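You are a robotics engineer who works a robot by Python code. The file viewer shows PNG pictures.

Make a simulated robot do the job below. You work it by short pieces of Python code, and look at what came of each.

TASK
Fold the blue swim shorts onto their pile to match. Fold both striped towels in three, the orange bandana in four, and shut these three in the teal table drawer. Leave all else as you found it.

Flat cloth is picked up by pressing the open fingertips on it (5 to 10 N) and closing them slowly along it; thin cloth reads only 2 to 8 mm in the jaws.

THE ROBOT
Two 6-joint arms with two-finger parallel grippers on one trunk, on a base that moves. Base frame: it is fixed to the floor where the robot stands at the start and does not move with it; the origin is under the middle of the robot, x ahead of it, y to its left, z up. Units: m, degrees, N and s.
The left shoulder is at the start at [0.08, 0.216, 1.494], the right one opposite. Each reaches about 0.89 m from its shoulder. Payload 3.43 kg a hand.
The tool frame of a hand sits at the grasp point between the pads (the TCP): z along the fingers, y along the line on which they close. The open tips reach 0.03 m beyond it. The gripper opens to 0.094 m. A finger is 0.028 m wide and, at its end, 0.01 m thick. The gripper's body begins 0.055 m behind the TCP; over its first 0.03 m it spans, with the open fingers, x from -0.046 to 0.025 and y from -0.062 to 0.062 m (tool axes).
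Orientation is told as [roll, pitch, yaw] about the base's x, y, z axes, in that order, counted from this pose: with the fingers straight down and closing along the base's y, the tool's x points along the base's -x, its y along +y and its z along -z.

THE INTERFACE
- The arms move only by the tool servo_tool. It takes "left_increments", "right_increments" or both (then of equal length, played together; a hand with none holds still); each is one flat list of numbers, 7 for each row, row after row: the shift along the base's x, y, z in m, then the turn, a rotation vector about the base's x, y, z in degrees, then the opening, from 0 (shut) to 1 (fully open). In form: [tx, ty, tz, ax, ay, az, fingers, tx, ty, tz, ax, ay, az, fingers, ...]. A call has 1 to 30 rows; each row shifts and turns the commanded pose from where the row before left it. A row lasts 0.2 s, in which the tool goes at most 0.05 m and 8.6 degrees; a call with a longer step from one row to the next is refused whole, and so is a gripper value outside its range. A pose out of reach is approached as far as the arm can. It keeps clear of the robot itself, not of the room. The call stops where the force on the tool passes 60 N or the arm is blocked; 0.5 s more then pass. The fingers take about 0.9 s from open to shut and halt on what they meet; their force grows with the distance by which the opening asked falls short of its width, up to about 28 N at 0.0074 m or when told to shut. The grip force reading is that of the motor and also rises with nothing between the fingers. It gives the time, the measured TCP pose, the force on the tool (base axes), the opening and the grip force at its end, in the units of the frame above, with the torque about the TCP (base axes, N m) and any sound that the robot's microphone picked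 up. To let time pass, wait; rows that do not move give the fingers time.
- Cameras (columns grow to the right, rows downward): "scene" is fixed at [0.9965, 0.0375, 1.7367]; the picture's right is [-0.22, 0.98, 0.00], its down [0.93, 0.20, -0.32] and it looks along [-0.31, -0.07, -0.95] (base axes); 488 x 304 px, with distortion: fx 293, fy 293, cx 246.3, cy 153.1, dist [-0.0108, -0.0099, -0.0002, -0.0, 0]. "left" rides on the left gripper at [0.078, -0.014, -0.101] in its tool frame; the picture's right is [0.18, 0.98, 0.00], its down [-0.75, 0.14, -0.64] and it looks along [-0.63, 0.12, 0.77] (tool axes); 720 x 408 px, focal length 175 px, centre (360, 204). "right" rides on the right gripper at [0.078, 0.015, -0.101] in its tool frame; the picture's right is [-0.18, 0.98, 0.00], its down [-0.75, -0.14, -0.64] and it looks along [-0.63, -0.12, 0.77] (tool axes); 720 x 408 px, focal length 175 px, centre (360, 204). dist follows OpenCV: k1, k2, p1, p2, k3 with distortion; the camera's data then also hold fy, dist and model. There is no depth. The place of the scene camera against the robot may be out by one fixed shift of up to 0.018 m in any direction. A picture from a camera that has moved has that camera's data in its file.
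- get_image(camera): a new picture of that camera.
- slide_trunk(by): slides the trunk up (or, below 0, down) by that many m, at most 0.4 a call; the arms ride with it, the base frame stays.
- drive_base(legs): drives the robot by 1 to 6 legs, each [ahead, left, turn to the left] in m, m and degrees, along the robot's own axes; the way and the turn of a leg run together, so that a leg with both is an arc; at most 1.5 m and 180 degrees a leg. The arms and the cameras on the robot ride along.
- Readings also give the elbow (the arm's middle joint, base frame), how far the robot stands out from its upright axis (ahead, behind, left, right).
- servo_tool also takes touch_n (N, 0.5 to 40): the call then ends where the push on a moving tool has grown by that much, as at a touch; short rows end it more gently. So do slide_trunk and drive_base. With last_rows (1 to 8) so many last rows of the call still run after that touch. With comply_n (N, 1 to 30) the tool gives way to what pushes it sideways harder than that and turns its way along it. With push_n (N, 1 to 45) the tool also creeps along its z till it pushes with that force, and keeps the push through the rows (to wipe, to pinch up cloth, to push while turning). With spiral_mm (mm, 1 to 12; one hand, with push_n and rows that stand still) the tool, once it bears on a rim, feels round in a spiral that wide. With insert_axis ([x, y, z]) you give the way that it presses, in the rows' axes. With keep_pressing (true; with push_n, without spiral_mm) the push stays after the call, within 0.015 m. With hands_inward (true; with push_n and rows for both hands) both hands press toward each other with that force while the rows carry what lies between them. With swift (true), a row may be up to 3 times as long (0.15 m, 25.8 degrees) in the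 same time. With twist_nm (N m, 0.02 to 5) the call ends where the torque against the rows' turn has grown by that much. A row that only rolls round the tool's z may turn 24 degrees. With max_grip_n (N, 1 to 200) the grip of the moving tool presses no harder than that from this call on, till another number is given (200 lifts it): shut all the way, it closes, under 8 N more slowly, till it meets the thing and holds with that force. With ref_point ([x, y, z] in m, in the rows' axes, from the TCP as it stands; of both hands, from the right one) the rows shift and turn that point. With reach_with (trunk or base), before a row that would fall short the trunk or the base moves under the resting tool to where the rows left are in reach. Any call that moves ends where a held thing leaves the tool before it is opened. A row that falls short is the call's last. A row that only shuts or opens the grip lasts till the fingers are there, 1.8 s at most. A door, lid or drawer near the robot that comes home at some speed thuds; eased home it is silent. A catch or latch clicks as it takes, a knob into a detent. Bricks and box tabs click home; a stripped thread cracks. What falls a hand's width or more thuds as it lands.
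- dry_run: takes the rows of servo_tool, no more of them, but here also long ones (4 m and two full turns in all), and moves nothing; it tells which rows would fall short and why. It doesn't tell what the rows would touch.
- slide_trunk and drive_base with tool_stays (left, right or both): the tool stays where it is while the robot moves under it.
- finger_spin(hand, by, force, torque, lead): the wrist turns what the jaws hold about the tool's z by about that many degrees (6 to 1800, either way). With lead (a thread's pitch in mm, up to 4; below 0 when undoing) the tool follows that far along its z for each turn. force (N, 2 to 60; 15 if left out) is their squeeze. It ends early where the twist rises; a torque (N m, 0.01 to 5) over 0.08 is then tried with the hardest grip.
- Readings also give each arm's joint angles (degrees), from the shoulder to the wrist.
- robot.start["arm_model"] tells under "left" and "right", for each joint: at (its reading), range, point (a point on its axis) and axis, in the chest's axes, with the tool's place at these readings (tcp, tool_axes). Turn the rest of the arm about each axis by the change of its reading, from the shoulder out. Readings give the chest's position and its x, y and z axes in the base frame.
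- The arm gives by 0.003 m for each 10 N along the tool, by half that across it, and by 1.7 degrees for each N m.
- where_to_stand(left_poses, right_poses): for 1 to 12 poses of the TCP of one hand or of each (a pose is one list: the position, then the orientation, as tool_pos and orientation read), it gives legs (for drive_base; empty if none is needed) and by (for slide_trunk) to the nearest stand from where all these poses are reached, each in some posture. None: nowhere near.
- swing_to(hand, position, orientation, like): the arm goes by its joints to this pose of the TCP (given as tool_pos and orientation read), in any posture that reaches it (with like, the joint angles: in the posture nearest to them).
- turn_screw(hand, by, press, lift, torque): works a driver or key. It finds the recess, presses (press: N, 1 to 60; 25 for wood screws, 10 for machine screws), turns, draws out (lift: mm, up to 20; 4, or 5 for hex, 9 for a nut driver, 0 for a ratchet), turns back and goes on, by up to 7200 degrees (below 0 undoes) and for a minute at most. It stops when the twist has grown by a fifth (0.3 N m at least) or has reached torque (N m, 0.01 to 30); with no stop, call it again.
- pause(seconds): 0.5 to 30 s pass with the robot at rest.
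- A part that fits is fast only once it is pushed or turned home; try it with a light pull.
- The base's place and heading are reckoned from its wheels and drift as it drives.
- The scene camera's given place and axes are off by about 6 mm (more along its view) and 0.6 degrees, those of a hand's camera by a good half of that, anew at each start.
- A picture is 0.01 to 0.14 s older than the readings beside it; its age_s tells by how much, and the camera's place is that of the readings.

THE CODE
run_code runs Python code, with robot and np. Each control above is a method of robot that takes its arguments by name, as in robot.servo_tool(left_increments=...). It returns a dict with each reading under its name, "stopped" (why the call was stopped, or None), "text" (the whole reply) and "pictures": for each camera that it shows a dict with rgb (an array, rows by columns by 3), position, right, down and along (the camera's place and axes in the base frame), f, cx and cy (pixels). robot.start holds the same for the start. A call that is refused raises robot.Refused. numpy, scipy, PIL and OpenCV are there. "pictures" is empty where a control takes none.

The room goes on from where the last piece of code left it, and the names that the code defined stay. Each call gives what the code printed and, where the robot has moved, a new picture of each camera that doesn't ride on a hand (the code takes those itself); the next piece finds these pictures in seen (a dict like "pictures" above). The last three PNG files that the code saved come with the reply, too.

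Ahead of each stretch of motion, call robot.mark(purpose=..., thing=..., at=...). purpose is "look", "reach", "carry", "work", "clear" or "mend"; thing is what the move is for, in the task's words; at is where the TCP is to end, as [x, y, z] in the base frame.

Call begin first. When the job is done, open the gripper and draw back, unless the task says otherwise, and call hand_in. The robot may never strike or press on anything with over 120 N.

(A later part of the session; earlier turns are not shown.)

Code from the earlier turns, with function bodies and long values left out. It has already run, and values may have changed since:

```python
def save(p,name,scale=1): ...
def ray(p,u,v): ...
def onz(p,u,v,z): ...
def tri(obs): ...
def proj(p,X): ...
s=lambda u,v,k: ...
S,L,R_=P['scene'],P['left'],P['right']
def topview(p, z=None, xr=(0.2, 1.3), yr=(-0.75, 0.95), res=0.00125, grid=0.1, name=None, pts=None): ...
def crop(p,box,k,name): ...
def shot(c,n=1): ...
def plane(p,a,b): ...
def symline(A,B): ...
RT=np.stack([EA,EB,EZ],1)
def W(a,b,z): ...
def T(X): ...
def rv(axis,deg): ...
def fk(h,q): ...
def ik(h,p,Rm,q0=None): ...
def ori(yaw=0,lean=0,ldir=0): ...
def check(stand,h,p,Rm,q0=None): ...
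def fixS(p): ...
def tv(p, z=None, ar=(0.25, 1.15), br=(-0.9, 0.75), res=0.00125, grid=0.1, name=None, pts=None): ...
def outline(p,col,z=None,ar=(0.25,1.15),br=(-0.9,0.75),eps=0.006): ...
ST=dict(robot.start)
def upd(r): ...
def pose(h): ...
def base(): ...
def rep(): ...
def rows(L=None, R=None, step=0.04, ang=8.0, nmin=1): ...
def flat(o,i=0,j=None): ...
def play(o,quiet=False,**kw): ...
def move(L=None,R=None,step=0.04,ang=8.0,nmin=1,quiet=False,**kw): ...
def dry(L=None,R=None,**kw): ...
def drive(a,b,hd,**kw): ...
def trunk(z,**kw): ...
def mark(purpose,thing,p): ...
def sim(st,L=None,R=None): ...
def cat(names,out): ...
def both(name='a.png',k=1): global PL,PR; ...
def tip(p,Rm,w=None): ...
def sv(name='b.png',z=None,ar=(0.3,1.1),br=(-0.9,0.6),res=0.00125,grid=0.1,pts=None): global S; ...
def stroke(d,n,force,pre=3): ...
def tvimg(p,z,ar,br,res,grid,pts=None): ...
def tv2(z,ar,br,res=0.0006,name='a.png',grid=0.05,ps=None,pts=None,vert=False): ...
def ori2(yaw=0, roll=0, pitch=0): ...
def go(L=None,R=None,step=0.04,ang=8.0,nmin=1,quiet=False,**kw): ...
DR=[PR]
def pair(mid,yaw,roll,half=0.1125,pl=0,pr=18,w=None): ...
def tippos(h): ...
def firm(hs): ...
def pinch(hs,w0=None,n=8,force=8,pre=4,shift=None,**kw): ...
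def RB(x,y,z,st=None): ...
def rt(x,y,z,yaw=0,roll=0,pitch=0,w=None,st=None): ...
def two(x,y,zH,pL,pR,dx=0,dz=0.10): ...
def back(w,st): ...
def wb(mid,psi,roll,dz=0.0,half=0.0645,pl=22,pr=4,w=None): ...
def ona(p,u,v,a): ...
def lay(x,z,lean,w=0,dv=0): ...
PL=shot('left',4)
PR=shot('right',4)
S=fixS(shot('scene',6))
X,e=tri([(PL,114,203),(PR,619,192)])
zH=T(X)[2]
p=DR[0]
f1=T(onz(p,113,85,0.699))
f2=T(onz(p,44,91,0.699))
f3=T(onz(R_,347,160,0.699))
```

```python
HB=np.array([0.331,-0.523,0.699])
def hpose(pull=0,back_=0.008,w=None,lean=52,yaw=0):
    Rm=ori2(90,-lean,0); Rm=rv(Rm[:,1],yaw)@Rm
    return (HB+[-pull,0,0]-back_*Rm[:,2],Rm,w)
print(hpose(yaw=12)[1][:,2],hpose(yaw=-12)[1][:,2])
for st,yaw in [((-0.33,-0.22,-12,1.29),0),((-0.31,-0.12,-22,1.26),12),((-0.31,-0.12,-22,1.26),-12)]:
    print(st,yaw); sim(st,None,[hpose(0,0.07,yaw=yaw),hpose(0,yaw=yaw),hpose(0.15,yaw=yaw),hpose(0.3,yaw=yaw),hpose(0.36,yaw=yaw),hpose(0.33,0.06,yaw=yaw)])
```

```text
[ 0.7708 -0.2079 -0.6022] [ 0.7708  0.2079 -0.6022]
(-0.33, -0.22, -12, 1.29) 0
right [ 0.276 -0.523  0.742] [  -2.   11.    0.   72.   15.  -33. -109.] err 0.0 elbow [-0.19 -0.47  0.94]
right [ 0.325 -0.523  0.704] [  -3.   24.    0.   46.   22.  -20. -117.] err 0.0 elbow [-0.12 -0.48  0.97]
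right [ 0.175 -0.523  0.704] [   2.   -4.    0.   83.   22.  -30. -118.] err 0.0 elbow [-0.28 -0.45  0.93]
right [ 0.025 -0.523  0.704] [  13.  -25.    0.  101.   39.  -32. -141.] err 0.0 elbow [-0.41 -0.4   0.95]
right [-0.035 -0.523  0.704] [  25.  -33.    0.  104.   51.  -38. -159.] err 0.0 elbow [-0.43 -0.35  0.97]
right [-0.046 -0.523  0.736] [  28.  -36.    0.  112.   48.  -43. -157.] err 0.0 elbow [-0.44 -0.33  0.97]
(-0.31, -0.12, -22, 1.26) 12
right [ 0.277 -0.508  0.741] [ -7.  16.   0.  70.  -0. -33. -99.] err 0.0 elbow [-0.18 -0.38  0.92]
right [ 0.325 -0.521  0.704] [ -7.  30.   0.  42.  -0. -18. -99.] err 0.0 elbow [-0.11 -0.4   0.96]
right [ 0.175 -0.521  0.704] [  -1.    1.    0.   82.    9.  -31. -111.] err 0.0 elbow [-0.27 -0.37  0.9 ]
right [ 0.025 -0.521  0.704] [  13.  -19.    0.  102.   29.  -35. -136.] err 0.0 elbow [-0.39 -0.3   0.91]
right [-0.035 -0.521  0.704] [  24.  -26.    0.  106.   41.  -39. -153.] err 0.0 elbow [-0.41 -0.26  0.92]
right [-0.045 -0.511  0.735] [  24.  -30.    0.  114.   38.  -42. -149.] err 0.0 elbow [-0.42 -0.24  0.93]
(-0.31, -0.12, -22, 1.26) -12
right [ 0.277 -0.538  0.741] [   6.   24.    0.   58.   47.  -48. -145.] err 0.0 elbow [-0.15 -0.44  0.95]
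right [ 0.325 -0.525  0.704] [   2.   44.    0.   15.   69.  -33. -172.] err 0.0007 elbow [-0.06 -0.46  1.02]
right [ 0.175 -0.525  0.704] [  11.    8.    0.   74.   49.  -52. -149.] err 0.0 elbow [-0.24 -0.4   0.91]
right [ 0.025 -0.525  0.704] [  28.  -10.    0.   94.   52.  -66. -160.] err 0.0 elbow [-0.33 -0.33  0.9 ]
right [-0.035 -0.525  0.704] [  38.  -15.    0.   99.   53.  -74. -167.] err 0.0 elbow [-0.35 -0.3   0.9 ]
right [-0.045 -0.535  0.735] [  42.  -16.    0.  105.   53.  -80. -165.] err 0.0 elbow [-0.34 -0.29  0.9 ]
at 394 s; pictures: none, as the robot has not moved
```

```python
mark('reach','teal table drawer',(0.325,-0.521,0.704))
drive(-0.305,-0.11,-22.5)
trunk(1.26)
L=[rt(0.44,0.27,0.80,-70,42,15,0.06)]
R=[hpose(0,0.075,0.04,yaw=12)]
sim(base(),L,R)
go(L,R)
both('h.png',1.5)
```

```text
t 397.8 stopped: None base [ -0.305  -0.116 -21.55    1.499]
  left [ 0.1346 -0.1875  0.9487] z [ 0.71 -0.29 -0.64] y [ 0.59 -0.25  0.77] F [3.7 2.1 1.3] w 0.0403 g 0.1 q [-31. -19.   0. 104. -34. -44. -44.]
  right [ 0.0617 -0.3658  0.9475] z [ 0.71 -0.29 -0.64] y [-0.6   0.24 -0.76] F [ 0.1 -0.   1.1] w 0.041 g 0.0 q [-31. -19.   0. 104. -34. -45. -43.]
t 401.3 stopped: None base [ -0.306  -0.116 -21.55    1.261]
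  left [ 0.1336 -0.1861  0.7107] z [ 0.71 -0.29 -0.64] y [ 0.59 -0.25  0.77] F [3.3 2.1 4.7] w 0.0403 g 0.0 q [-31. -19.   0. 104. -34. -44. -44.]
  right [ 0.061  -0.3644  0.7093] z [ 0.71 -0.29 -0.64] y [-0.6   0.24 -0.76] F [ 0.2 -0.6  1.8] w 0.041 g 0.1 q [-31. -19.   0. 104. -35. -45. -42.]
left [ 0.184 -0.018  0.822] [ 17. -23.   0. 130.  14. -65. -94.] err 0.0 elbow [-0.26  0.06  0.91]
right [ 0.273 -0.507  0.744] [  -6.   14.    0.   73.    1.  -34. -100.] err 0.0 elbow [-0.19 -0.38  0.92]
t 403.9 stopped: None base [ -0.306  -0.116 -21.55    1.261]
  left [ 0.1849 -0.0186  0.8197] z [ 0.64 -0.27 -0.72] y [ 0.74 -0.02  0.67] F [3.  2.8 2.4] w 0.0601 g 0.1 q [ 16. -23.   0. 130.  14. -64. -93.]
  right [ 0.2737 -0.5063  0.7438] z [ 0.77 -0.21 -0.6 ] y [-0.62  0.   -0.79] F [ 0.2 -1.7  2.2] w 0.041 g 0.1 q [  -6.   15.    0.   72.    1.  -34. -100.]
  > left joints allow a turn about the tool's z of: [80.0, -260.0]
  > right joints allow a turn about the tool's z of: [270.0, -70.0]
at 404 s; pictures: scene, h.png
```

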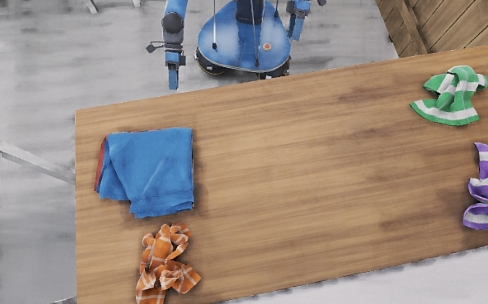

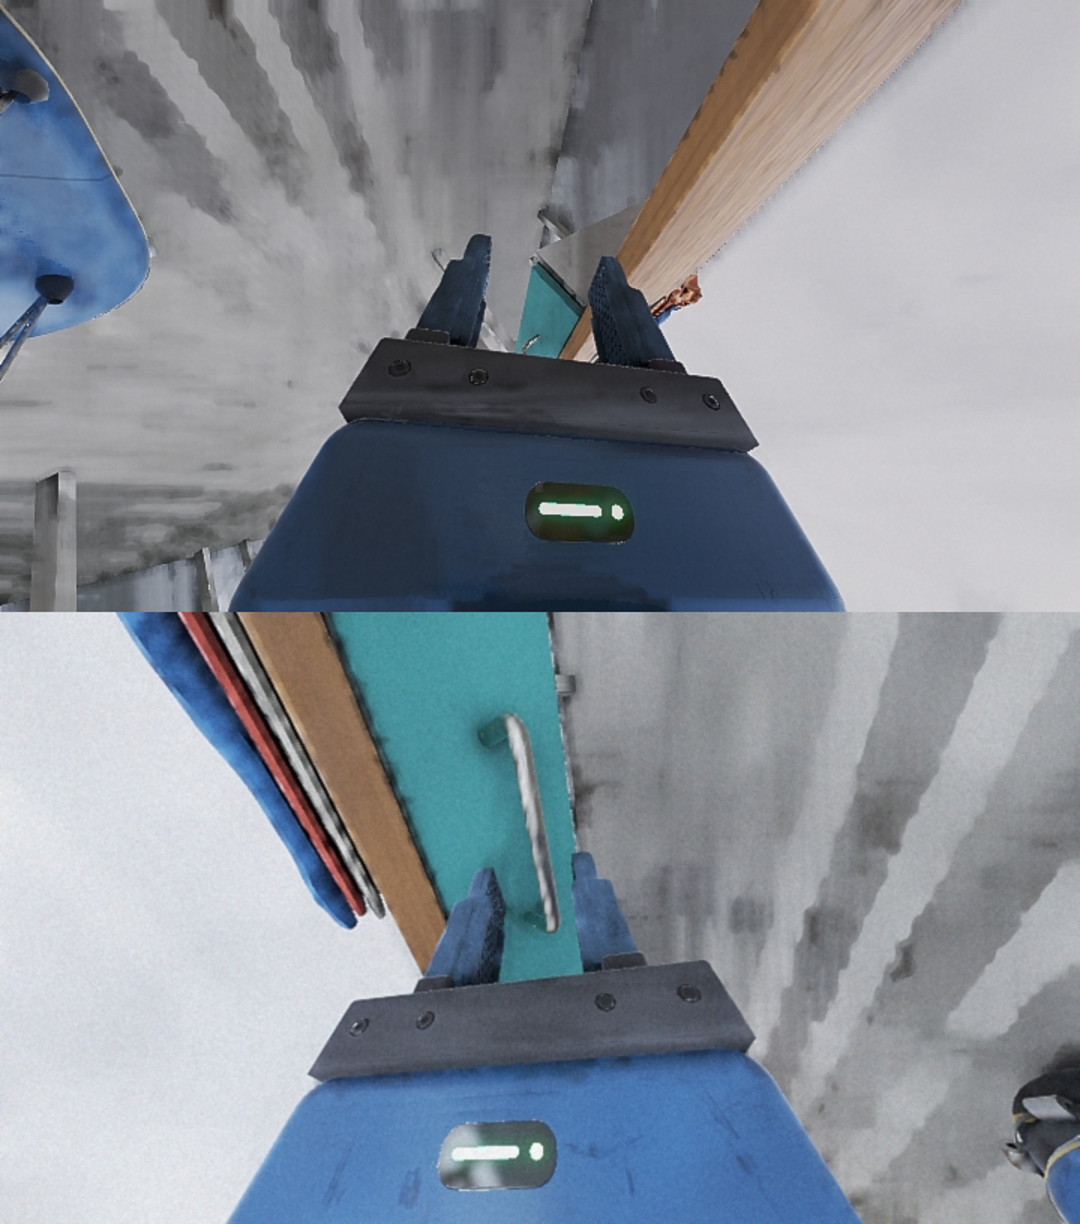

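```python
for uv in [(343,72),(368,210),(357,150)]: print(T(onz(PR,*uv,0.699)).round(4))
for X in [(0.331,-0.592,0.699),(0.331,-0.454,0.699),(0.378,-0.594,0.699),(0.378,-0.452,0.699)]: print(np.round(proj(PR,W(*X)),1))
crop(PR,(290,50,410,230),6,'a.png')
```

```text
[ 0.3329 -0.5944  0.699 ]
[ 0.3349 -0.4529  0.699 ]
[ 0.3341 -0.5272  0.699 ]
[344.7  74.7]
[369.8 210.2]
[322.  85.]
[349.9 201.3]
at 404 s; pictures: a.png
```

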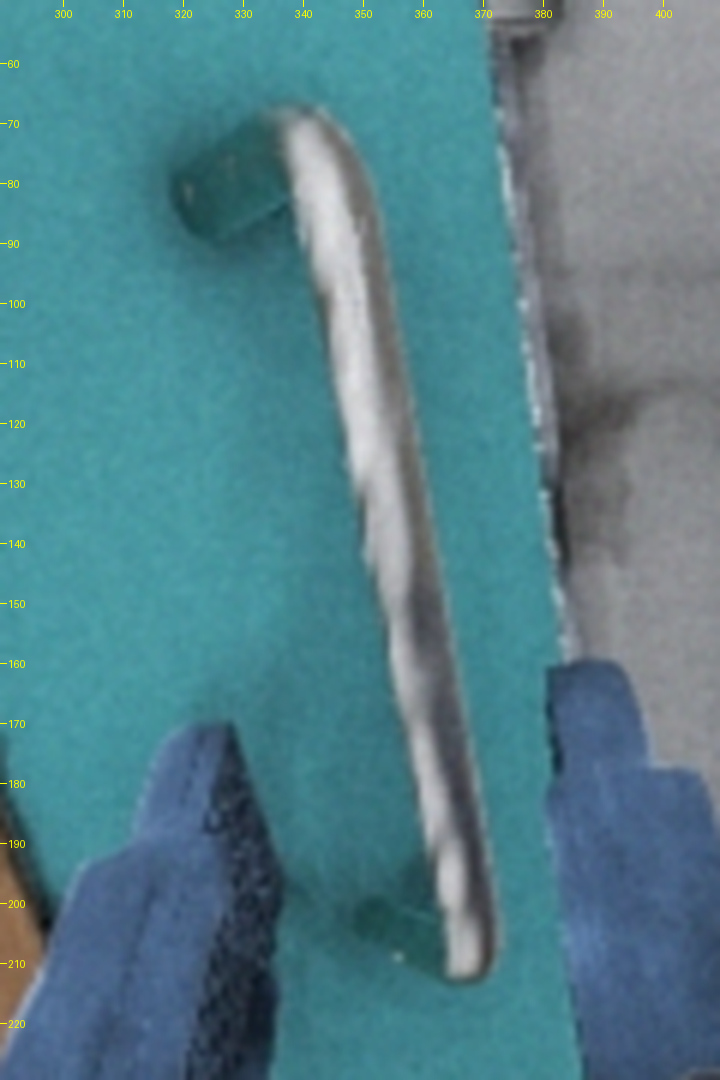

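```python
HB=np.array([0.332,-0.523,0.699])
go(None,[hpose(0,0.008,0.034,yaw=12),(None,None,0)],step=0.02,quiet=True)
play({'right':[[0,0,0,0,0,0,0]]*1})
mark('work','teal table drawer',(0.05,-0.521,0.704))
o={'right':[list(RT@np.array([-d,0,0]))+[0,0,0,0] for d in [0.004,0.006,0.01,0.015]+[0.02]*8+[0.01]]}
play(o,comply_n=8)
PR=shot('right'); save(PR,'a.png',1.5)
```

```text
t 406.2 stopped: None base [ -0.306  -0.116 -21.55    1.26 ]
  left [ 0.1849 -0.0188  0.8196] z [ 0.64 -0.27 -0.72] y [ 0.74 -0.02  0.67] F [3.  2.8 0.9] w 0.0601 g 0.1 q [ 16. -23.   0. 130.  14. -64. -93.]
  right [ 0.3244 -0.5221  0.7024] z [ 0.77 -0.21 -0.6 ] y [-0.62 -0.   -0.79] F [-1.  -1.3  2.6] w 0.0162 g 28.1 q [  -6.   29.    0.   43.    1.  -19. -101.]
  > right joints allow a turn about the tool's z of: [270.0, -70.0]
  > stops so far: 1, the hardest at 60 N
t 409.3 stopped: None base [ -0.306  -0.116 -21.55    1.261]
  left [ 0.1853 -0.0183  0.8192] z [ 0.64 -0.28 -0.72] y [ 0.74 -0.02  0.67] F [2.8 2.1 1.2] w 0.0601 g 0.0 q [ 16. -23.   0. 130.  14. -64. -93.]
  right [ 0.1247 -0.5219  0.706 ] z [ 0.78 -0.21 -0.6 ] y [-0.61 -0.01 -0.79] F [ 6.5 -0.6  3.8] w 0.0119 g 27.9 q [   5.   -6.    0.   91.   17.  -33. -121.]
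  > right joints allow a turn about the tool's z of: [290.0, -50.0]
  > stops so far: 1, the hardest at 60 N
at 409 s; hardest force stop 60 N; pictures: scene, a.png
```

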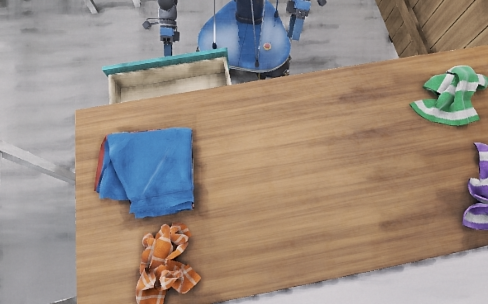

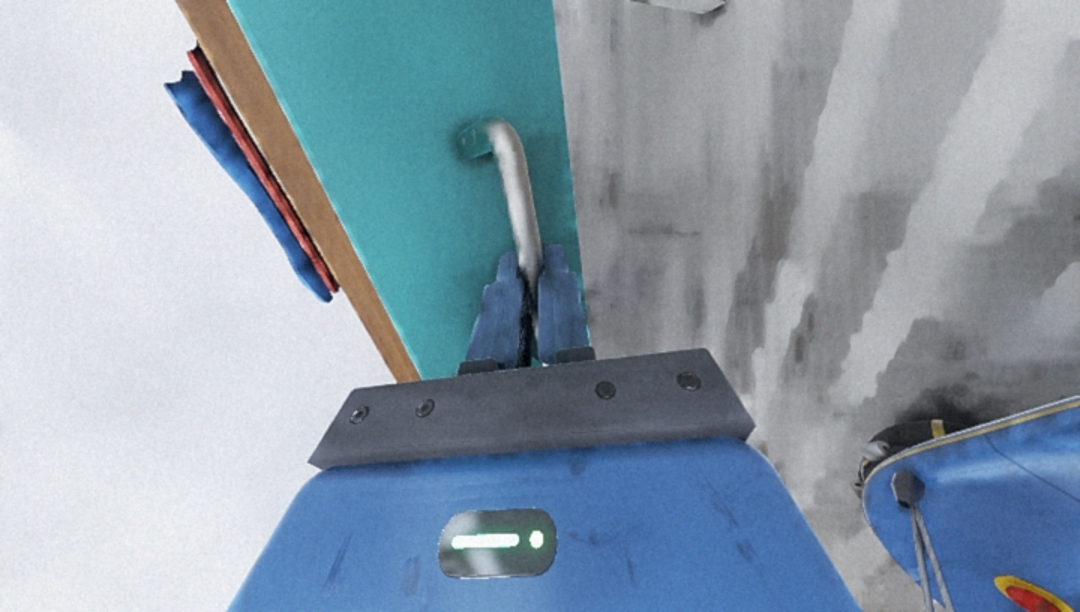

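```python
print(ST.get('text'))
S=fixS(shot('scene',4)); crop(S,(90,20,260,125),7,'c.png'); crop(PR,(280,50,420,260),5,'a.png')
for X in [(0.332-0.2,-0.592,0.699),(0.378-0.2,-0.594,0.699)]: print(np.round(proj(PR,W(*X)),1))
```

```text
time_s: 409.3
left_tool_pos: [0.1779, 0.0548, 0.8192]
left_orientation: [43.0, -11.0, -79.0]
left_contact_force: [1.8, 3.0, 1.2]
left_wrist_torque: [-0.27, 0.35, -0.31]
left_grip_width: 0.0601
left_finger_force: 0.0
left_joint angles: [16.2, -23.2, 0.0, 129.5, 13.6, -64.2, -93.2]
left_elbow: [-0.266, -0.038, 0.913]
right_tool_pos: [0.3168, -0.4331, 0.706]
right_orientation: [-53.0, 7.5, 103.5]
right_contact_force: [6.2, 1.9, 3.8]
right_wrist_torque: [0.4, 0.43, 0.2]
right_grip_width: 0.0119
right_finger_force: 27.9
right_joint angles: [4.6, -6.5, 0.0, 90.9, 17.1, -32.6, -120.7]
right_elbow: [-0.158, -0.437, 0.897]
right joints allow a turn about the tool's z of: [290.0, -50.0]
trunk travel left (down, up): [-0.592, 0.248]
robot x, y, heading: [-0.2371, -0.2251, 1.2]
stands out: [0.59, 0.37, 0.37, 0.34]
chest position: [-0.2377, -0.2225, 1.2606]
chest axes: [[0.9998, 0.0195, -0.0005], [-0.0195, 0.9998, -0.0004], [0.0005, 0.0004, 1.0]]
stops so far: 1, the hardest at 60 N
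[341.5  87. ]
[312.5  97. ]
at 409 s; pictures: c.png, a.png
```

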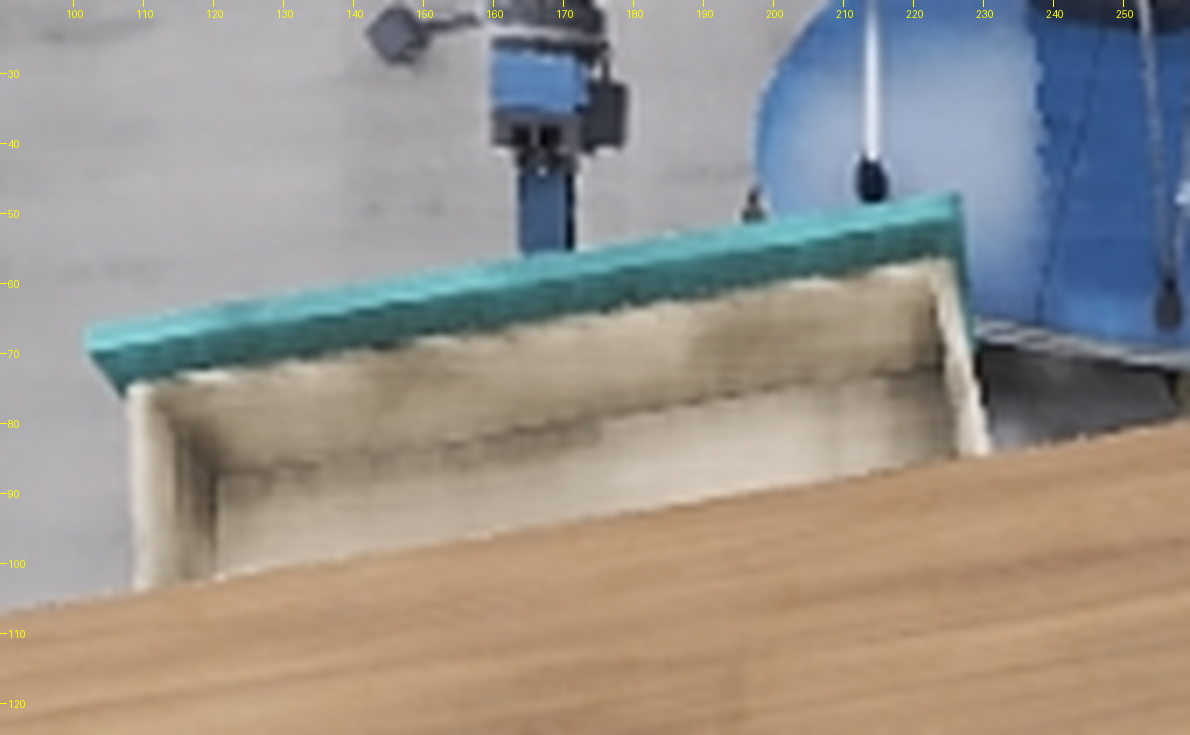

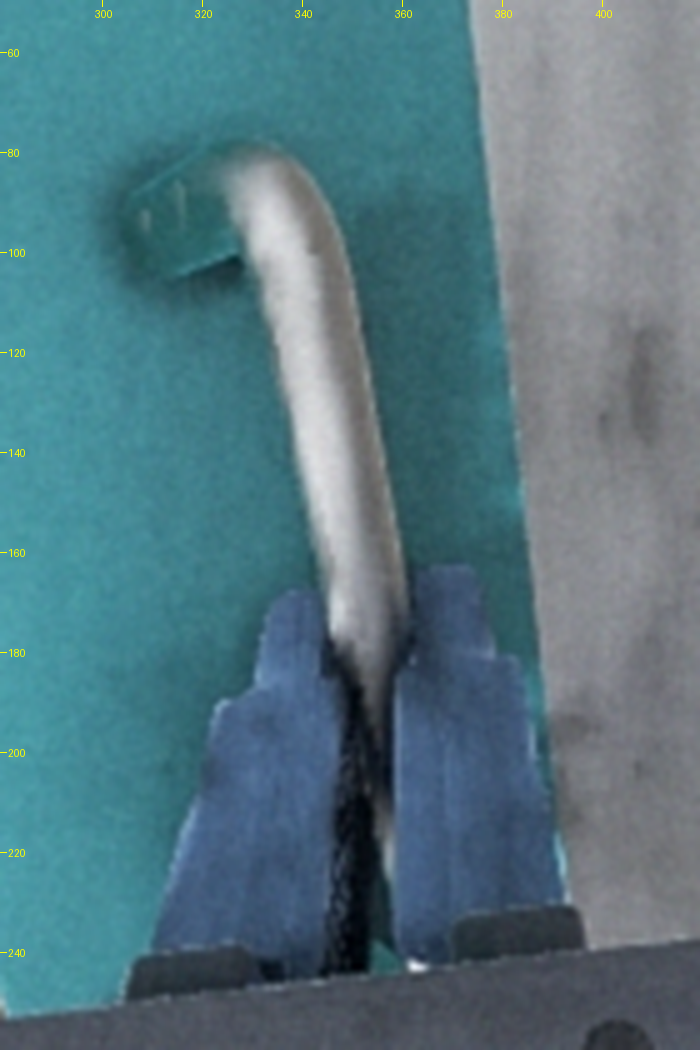

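```python
o={'right':[list(RT@np.array([-0.01,0,0]))+[0,0,0,0]]*16}
print(robot.dry_run(**flat(o))['text'])
play(o,comply_n=8,touch_n=10)
sv('s.png',0.75,(-0.1,0.6),(-0.9,-0.1),0.001,0.05)
```

```text
right hand would fall short: row 14, 15, 16 (row 14: the arm would meet the robot's body; short by 0.008 m and 0.0 degrees; the last pose is in reach with the trunk moved by 0.15 m; with reach_with the robot looks for a place from which the rows are in reach)
t 415.3 stopped: None base [ -0.306  -0.116 -21.55    1.261]
  left [ 0.1853 -0.0181  0.8192] z [ 0.64 -0.28 -0.72] y [ 0.74 -0.02  0.67] F [2.9 2.2 1.3] w 0.0601 g 0.1 q [ 16. -23.   0. 130.  14. -64. -93.]
  right [-0.0086 -0.5219  0.7063] z [ 0.78 -0.21 -0.6 ] y [-0.61 -0.01 -0.79] F [8.9 2.4 5.1] w 0.0119 g 28.6 q [  22.  -24.    0.  105.   39.  -38. -150.]
  > right hand out of reach, approached as far as the arm can: row 14 (row 14: the arm would meet the robot's body; short by 0.007 m and 0.0 degrees)
  > right joints allow a turn about the tool's z of: [320.0, -20.0]
  > stops so far: 1, the hardest at 60 N
at 415 s; pictures: scene, s.png
```

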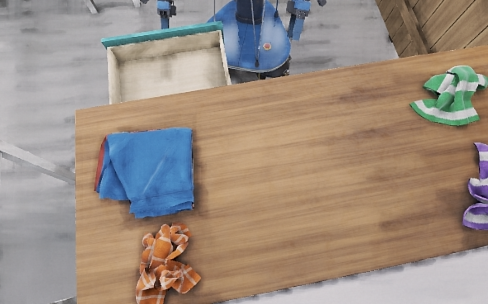

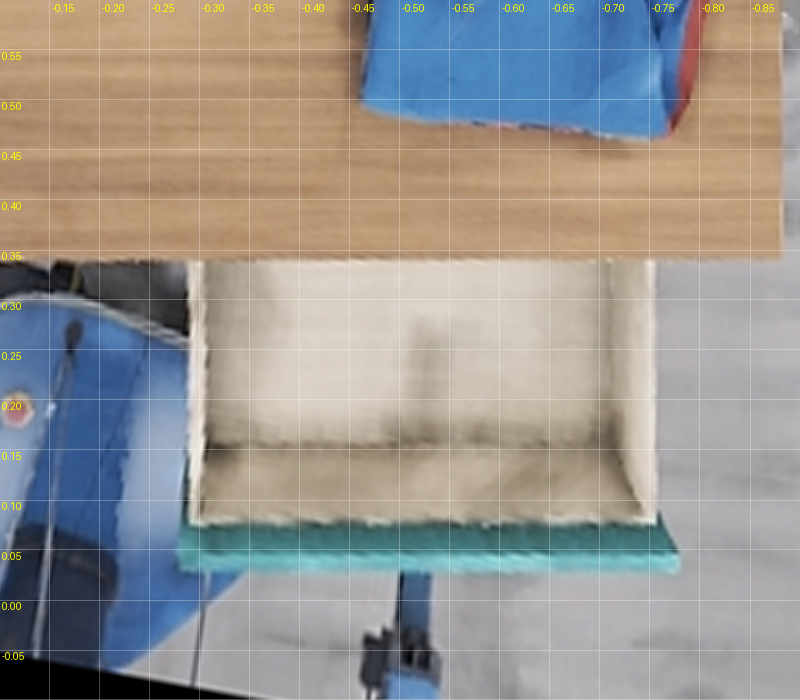

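```python
b0=base()
drive(b0[0]-0.07,b0[1],b0[2],touch_n=10)
sv('s.png',0.735,(-0.1,0.6),(-0.9,-0.1),0.001,0.05)
```

```text
t 417.3 stopped: None base [ -0.376  -0.113 -21.65    1.261]
  left [ 0.1161 -0.0179  0.8191] z [ 0.64 -0.27 -0.72] y [ 0.74 -0.02  0.67] F [3.  2.4 2.3] w 0.0601 g 0.0 q [ 16. -23.   0. 130.  14. -64. -93.]
  right [-0.0778 -0.5217  0.7063] z [ 0.78 -0.21 -0.6 ] y [-0.61 -0.01 -0.79] F [4.9 3.4 6. ] w 0.0119 g 27.8 q [  22.  -24.    0.  105.   39.  -38. -150.]
  > stops so far: 1, the hardest at 60 N
at 417 s; pictures: scene, s.png
```

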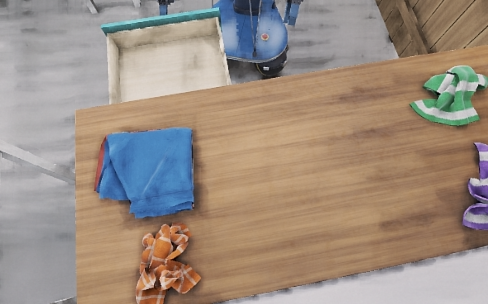

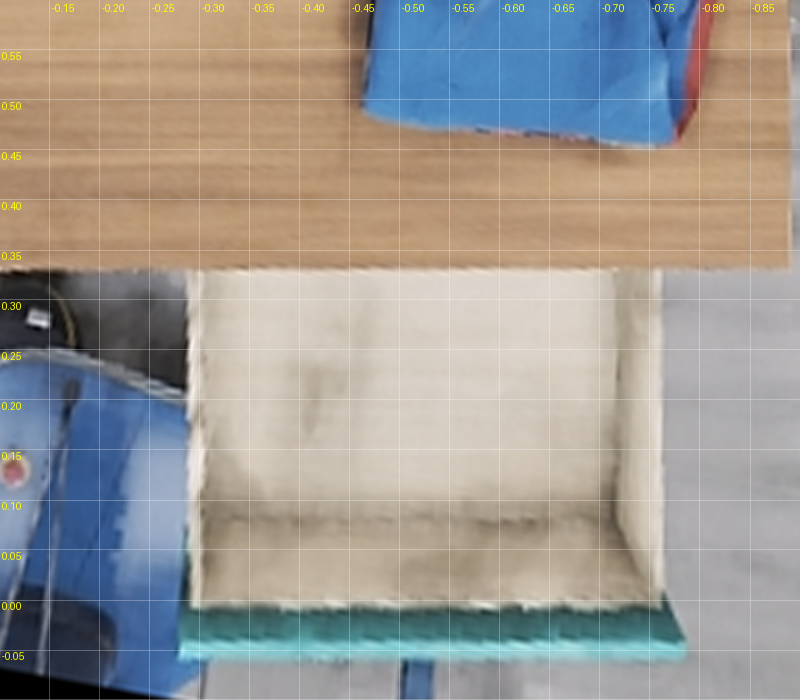

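```python
HB=np.array([0.332,-0.523,0.699]); PULL=0.403
p,Rm=pose('right')
R=[(p,Rm,0.036),hpose(PULL,0.055,0.04,lean=48,yaw=-6),(np.array([-0.09,-0.52,0.84]),ori2(70,-40,-10),0.05)]
sim(base(),None,R)
print(robot.dry_run(**flat(rows(None,R)))['text'])
```

```text
right [-0.078 -0.522  0.706] [  22.  -23.    0.  105.   38.  -38. -149.] err 0.0 elbow [-0.46 -0.27  0.91]
right [-0.112 -0.529  0.736] [  39.  -18.    0.  109.   46.  -75. -159.] err 0.0 elbow [-0.42 -0.27  0.91]
right [-0.09 -0.52  0.84] [  7. -22.   0. 134.  -5. -71. -95.] err 0.0 elbow [-0.47 -0.29  0.91]
right hand would fall short: row 2, 3, 4 (row 2: the arm would meet the robot's body; short by 0.015 m and 6.0 degrees; another posture of the arm reaches the last pose; with reach_with the robot looks for a place from which the rows are in reach)
at 417 s; pictures: scene
```

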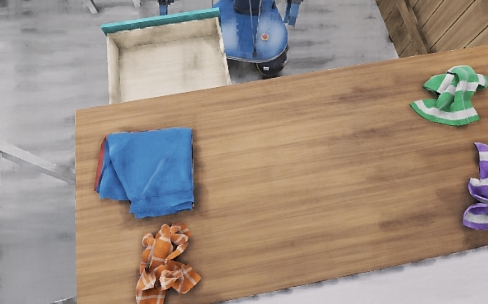

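```python
R=[(p,Rm,0.036),hpose(PULL,0.022,0.036,lean=42,yaw=14),hpose(PULL,0.06,0.04,lean=36,yaw=16),(np.array([-0.075,-0.52,0.86]),ori2(70,-32,-5),0.05)]
sim(base(),None,R)
t=robot.dry_run(**flat(rows(None,R,step=0.025)))['text'];print(t)
if 'every row' in t:
    mark('clear','teal table drawer',(-0.075,-0.52,0.86))
    go(None,R,step=0.025)
    trunk(1.44)
    mark('reach','green striped towel',(0.56,0.33,0.95))
    drive(0.06,0.47,-8)
    both('h.png',1.5)
```

```text
right [-0.078 -0.522  0.706] [  22.  -23.    0.  105.   38.  -38. -149.] err 0.0 elbow [-0.46 -0.27  0.91]
right [-0.085 -0.518  0.715] [  16.  -23.    0.  111.   16.  -46. -129.] err 0.0 elbow [-0.47 -0.28  0.91]
right [-0.105 -0.506  0.746] [  12.  -26.    0.  120.    6.  -56. -120.] err 0.0 elbow [-0.49 -0.27  0.92]
right [-0.075 -0.52   0.86 ] [  9. -13.   0. 135.   1. -89. -99.] err 0.0 elbow [-0.42 -0.32  0.9 ]
every row is in reach
t 421.5 stopped: None base [ -0.376  -0.113 -21.65    1.261]
  left [ 0.1157 -0.0185  0.8194] z [ 0.64 -0.27 -0.72] y [ 0.74 -0.02  0.67] F [4.3 2.1 2. ] w 0.0601 g 0.1 q [ 16. -23.   0. 130.  14. -64. -93.]
  right [-0.075  -0.5199  0.8605] z [ 0.47 -0.26 -0.85] y [-0.8   0.29 -0.53] F [-0.7 -0.3  0.6] w 0.0504 g 0.0 q [  9. -13.   0. 135.   1. -89. -99.]
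  > right joints allow a turn about the tool's z of: [270.0, -70.0]
  > stops so far: 1, the hardest at 60 N
t 424.2 stopped: None base [ -0.376  -0.113 -21.65    1.44 ]
  left [ 0.1158 -0.0187  0.9982] z [ 0.64 -0.27 -0.72] y [ 0.74 -0.02  0.67] F [5.3 2.  2.5] w 0.0601 g 0.0 q [ 16. -23.   0. 129.  14. -64. -93.]
  right [-0.0747 -0.5201  1.0394] z [ 0.47 -0.26 -0.85] y [-0.8   0.29 -0.53] F [-0.6  0.8  1.8] w 0.0504 g 0.0 q [  9. -13.   0. 135.   1. -89. -99.]
  > stops so far: 1, the hardest at 60 N
t 428.8 stopped: None base [ 0.057  0.479 -7.65   1.44 ]
  left [0.5099 0.6907 0.9983] z [ 0.69 -0.11 -0.72] y [0.73 0.16 0.67] F [3.7 2.3 1.9] w 0.0601 g 0.0 q [ 16. -23.   0. 130.  14. -64. -93.]
  right [0.4462 0.1579 1.0394] z [ 0.52 -0.14 -0.85] y [-0.84  0.09 -0.53] F [-1.2 -1.1  2.2] w 0.0504 g 0.2 q [  9. -13.   0. 135.   1. -89. -99.]
  > stops so far: 1, the hardest at 60 N
at 429 s; pictures: scene, h.png
```

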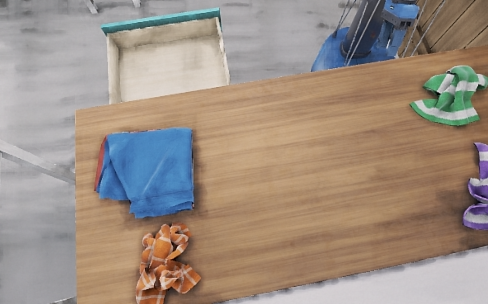

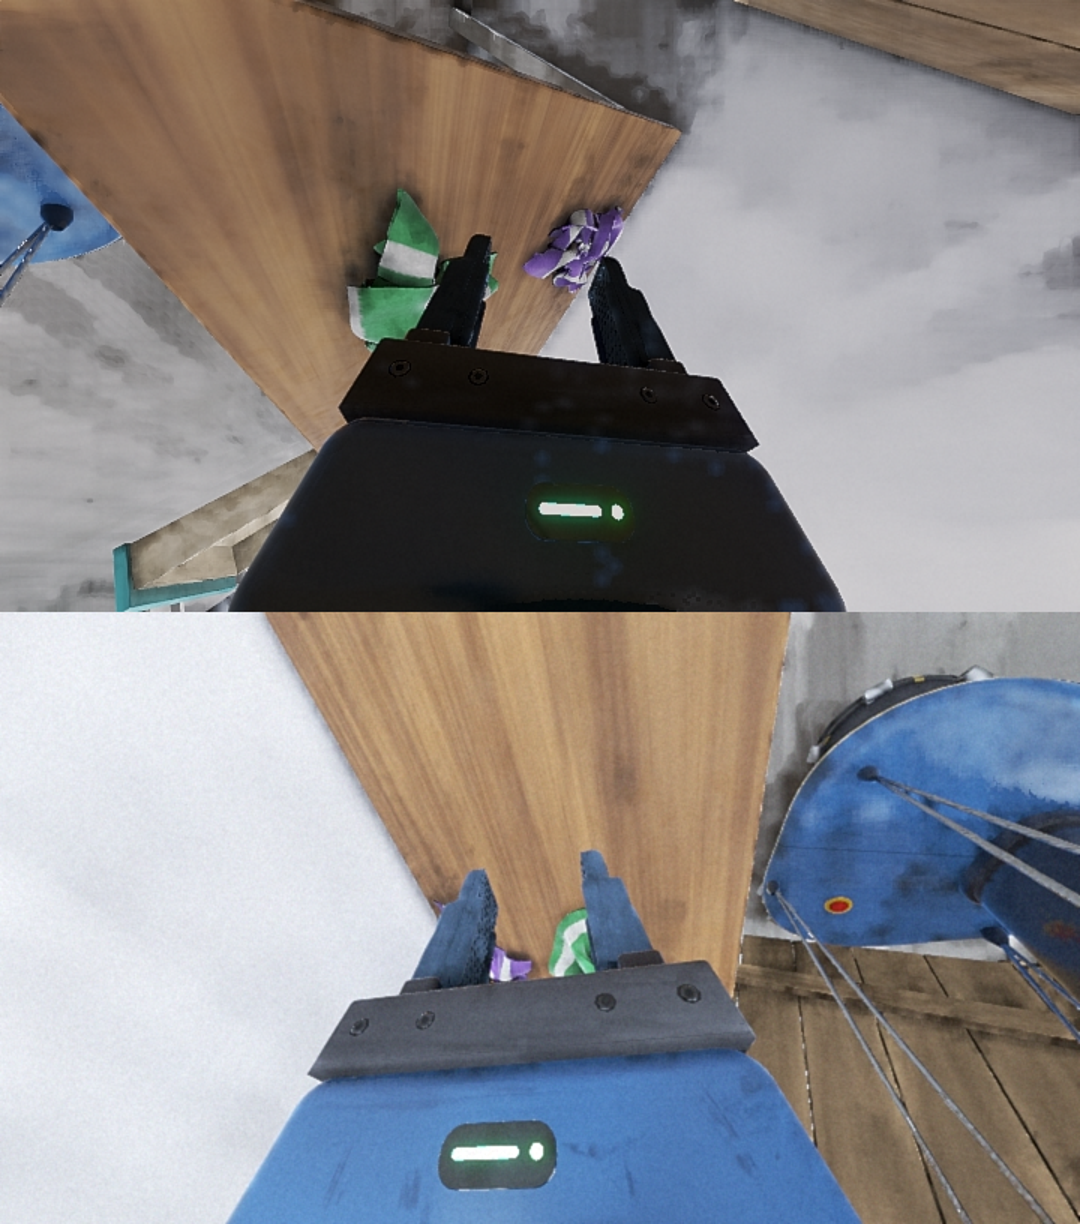

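```python
L=[tip((0.65,0.545,0.92),ori2(-80,5,0),0.07)]
R=[tip((0.57,0.335,0.92),ori2(30,0,5),0.07)]
sim(base(),L,R)
go(L,R)
PL=shot('left',3);PR=shot('right',3);both('h.png',1.5)
tv2(0.805,(0.42,0.76),(0.24,0.7),0.0007,'a.png')
sv('s.png',0.805,(0.42,0.76),(0.24,0.7),0.0007,0.05)
```

```text
left [0.647 0.545 0.95 ] [ -9.  22.   0.  81.  -2. -99. -64.] err 0.0 elbow [0.33 0.63 1.12]
right [0.568 0.334 0.95 ] [ -17.   16.    0.   90.    2. -101.  -21.] err 0.0 elbow [0.24 0.28 1.1 ]
t 431.8 stopped: None base [ 0.056  0.479 -7.65   1.44 ]
  left [0.6454 0.5438 0.9506] z [ 0.09  0.02 -1.  ] y [0.98 0.17 0.09] F [1.2 2.1 0.5] w 0.0702 g 0.2 q [ -9.  21.   0.  82.  -2. -99. -64.]
  right [0.5665 0.3327 0.9504] z [ 0.08  0.04 -1.  ] y [-0.5   0.87 -0.  ] F [0.8 0.1 0.4] w 0.0706 g 0.1 q [ -16.   16.    0.   91.    2. -101.  -21.]
  > left joints allow a turn about the tool's z of: [100.0, -230.0]
  > right joints allow a turn about the tool's z of: [190.0, -150.0]
  > stops so far: 1, the hardest at 60 N
at 432 s; pictures: scene, h.png, a.png, s.png
```

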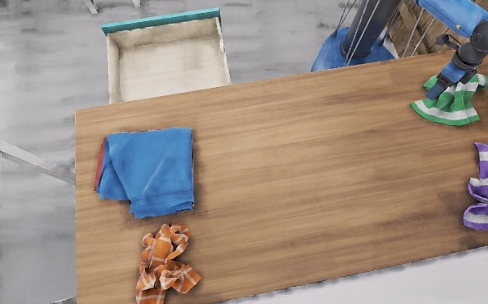

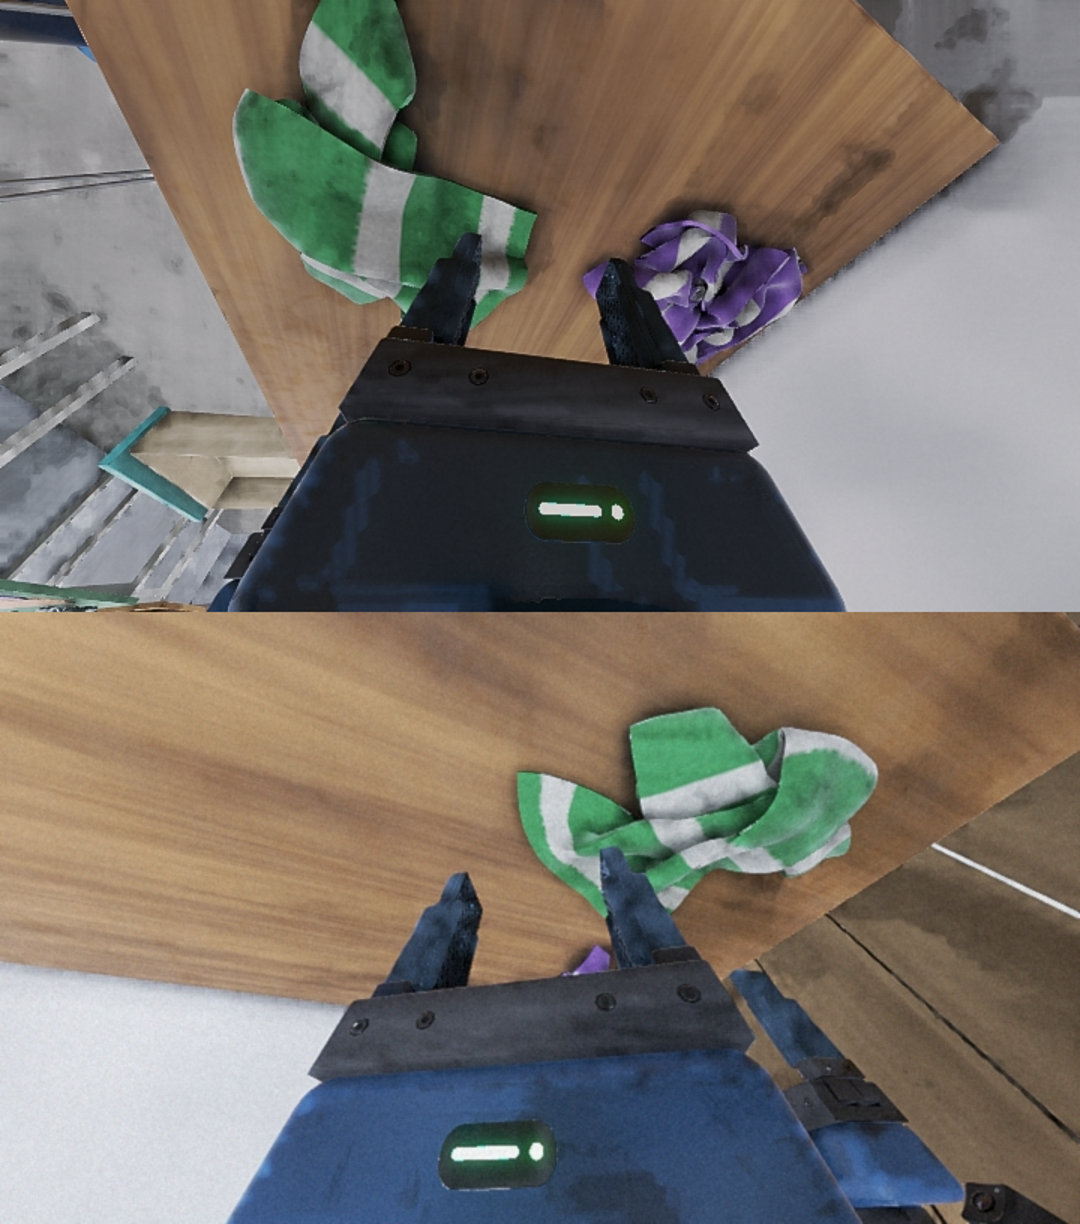

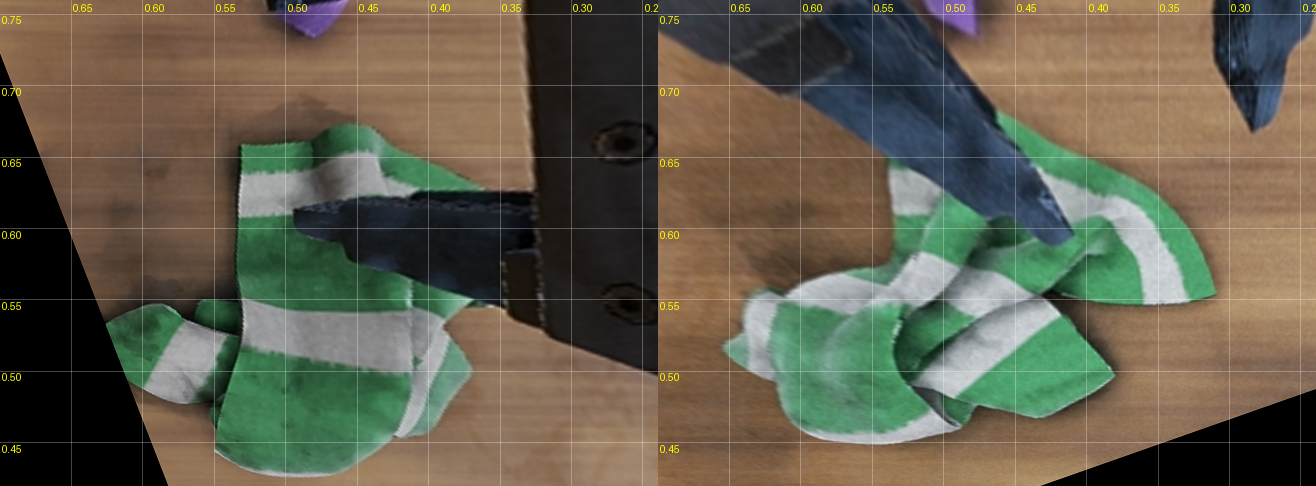

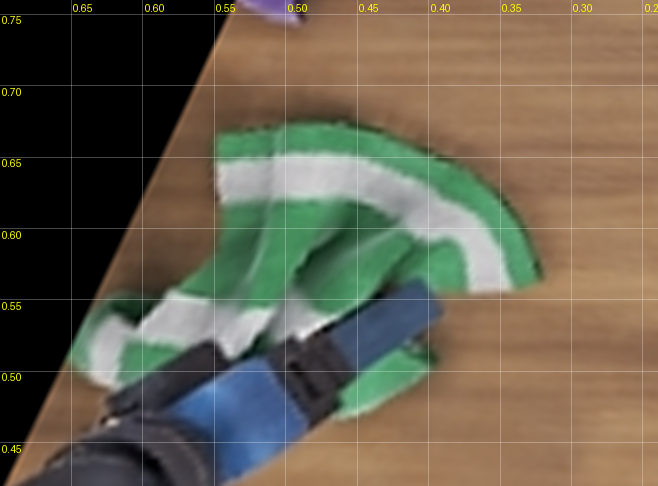

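```python
mark('reach','green striped towel',(0.631,0.516,0.835))
L=[tip((0.631,0.516,0.84),ori2(-90,0,0),0.046),tip((0.631,0.516,0.809),ori2(-90,0,0),0.046)]
R=[tip((0.566,0.3415,0.84),ori2(12,0,0),0.046),tip((0.566,0.3415,0.808),ori2(12,0,0),0.046)]
go(L,R,nmin=2)
both('a.png',1.5)
pinch(['left','right'],n=8,force=8,pre=3)
both('h.png',1.5)
print(tippos('left'),tippos('right'))
```

```text
t 433.4 stopped: None base [ 0.056  0.479 -7.65   1.44 ]
  left [0.6315 0.5159 0.839 ] z [-0. -0. -1.] y [ 1.  0. -0.] F [-0.3  1.1  1.5] w 0.0461 g 0.1 q [-12.  25.   0.  56.   0. -82. -70.]
  right [0.5665 0.3414 0.8377] z [-0.01 -0.   -1.  ] y [-0.21  0.98  0.  ] F [-1.1  1.2  2.1] w 0.0464 g 0.1 q [-18.  20.   0.  65.   0. -85.  -2.]
  > left joints allow a turn about the tool's z of: [100.0, -240.0]
  > right joints allow a turn about the tool's z of: [170.0, -170.0]
  > stops so far: 1, the hardest at 60 N
t 442.7 stopped: None base [ 0.056  0.479 -7.65   1.44 ]
  left [0.6318 0.516  0.8341] z [-0.   -0.01 -1.  ] y [ 1.  0. -0.] F [0.6 1.1 7. ] w 0.0068 g 4.1 q [-12.  26.   0.  54.   0. -80. -70.]
  right [0.5657 0.3413 0.8333] z [-0.  0. -1.] y [-0.21  0.98  0.01] F [-0.8 -0.8  8.2] w 0.0068 g 10.0 q [-18.  20.   0.  64.   0. -84.  -1.]
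  > left joints allow a turn about the tool's z of: [100.0, -240.0]
  > right joints allow a turn about the tool's z of: [170.0, -170.0]
  > stops so far: 1, the hardest at 60 N
[0.6318 0.5158 0.8041] [0.5656 0.3414 0.8033]
at 443 s; pictures: scene, a.png, h.png
```

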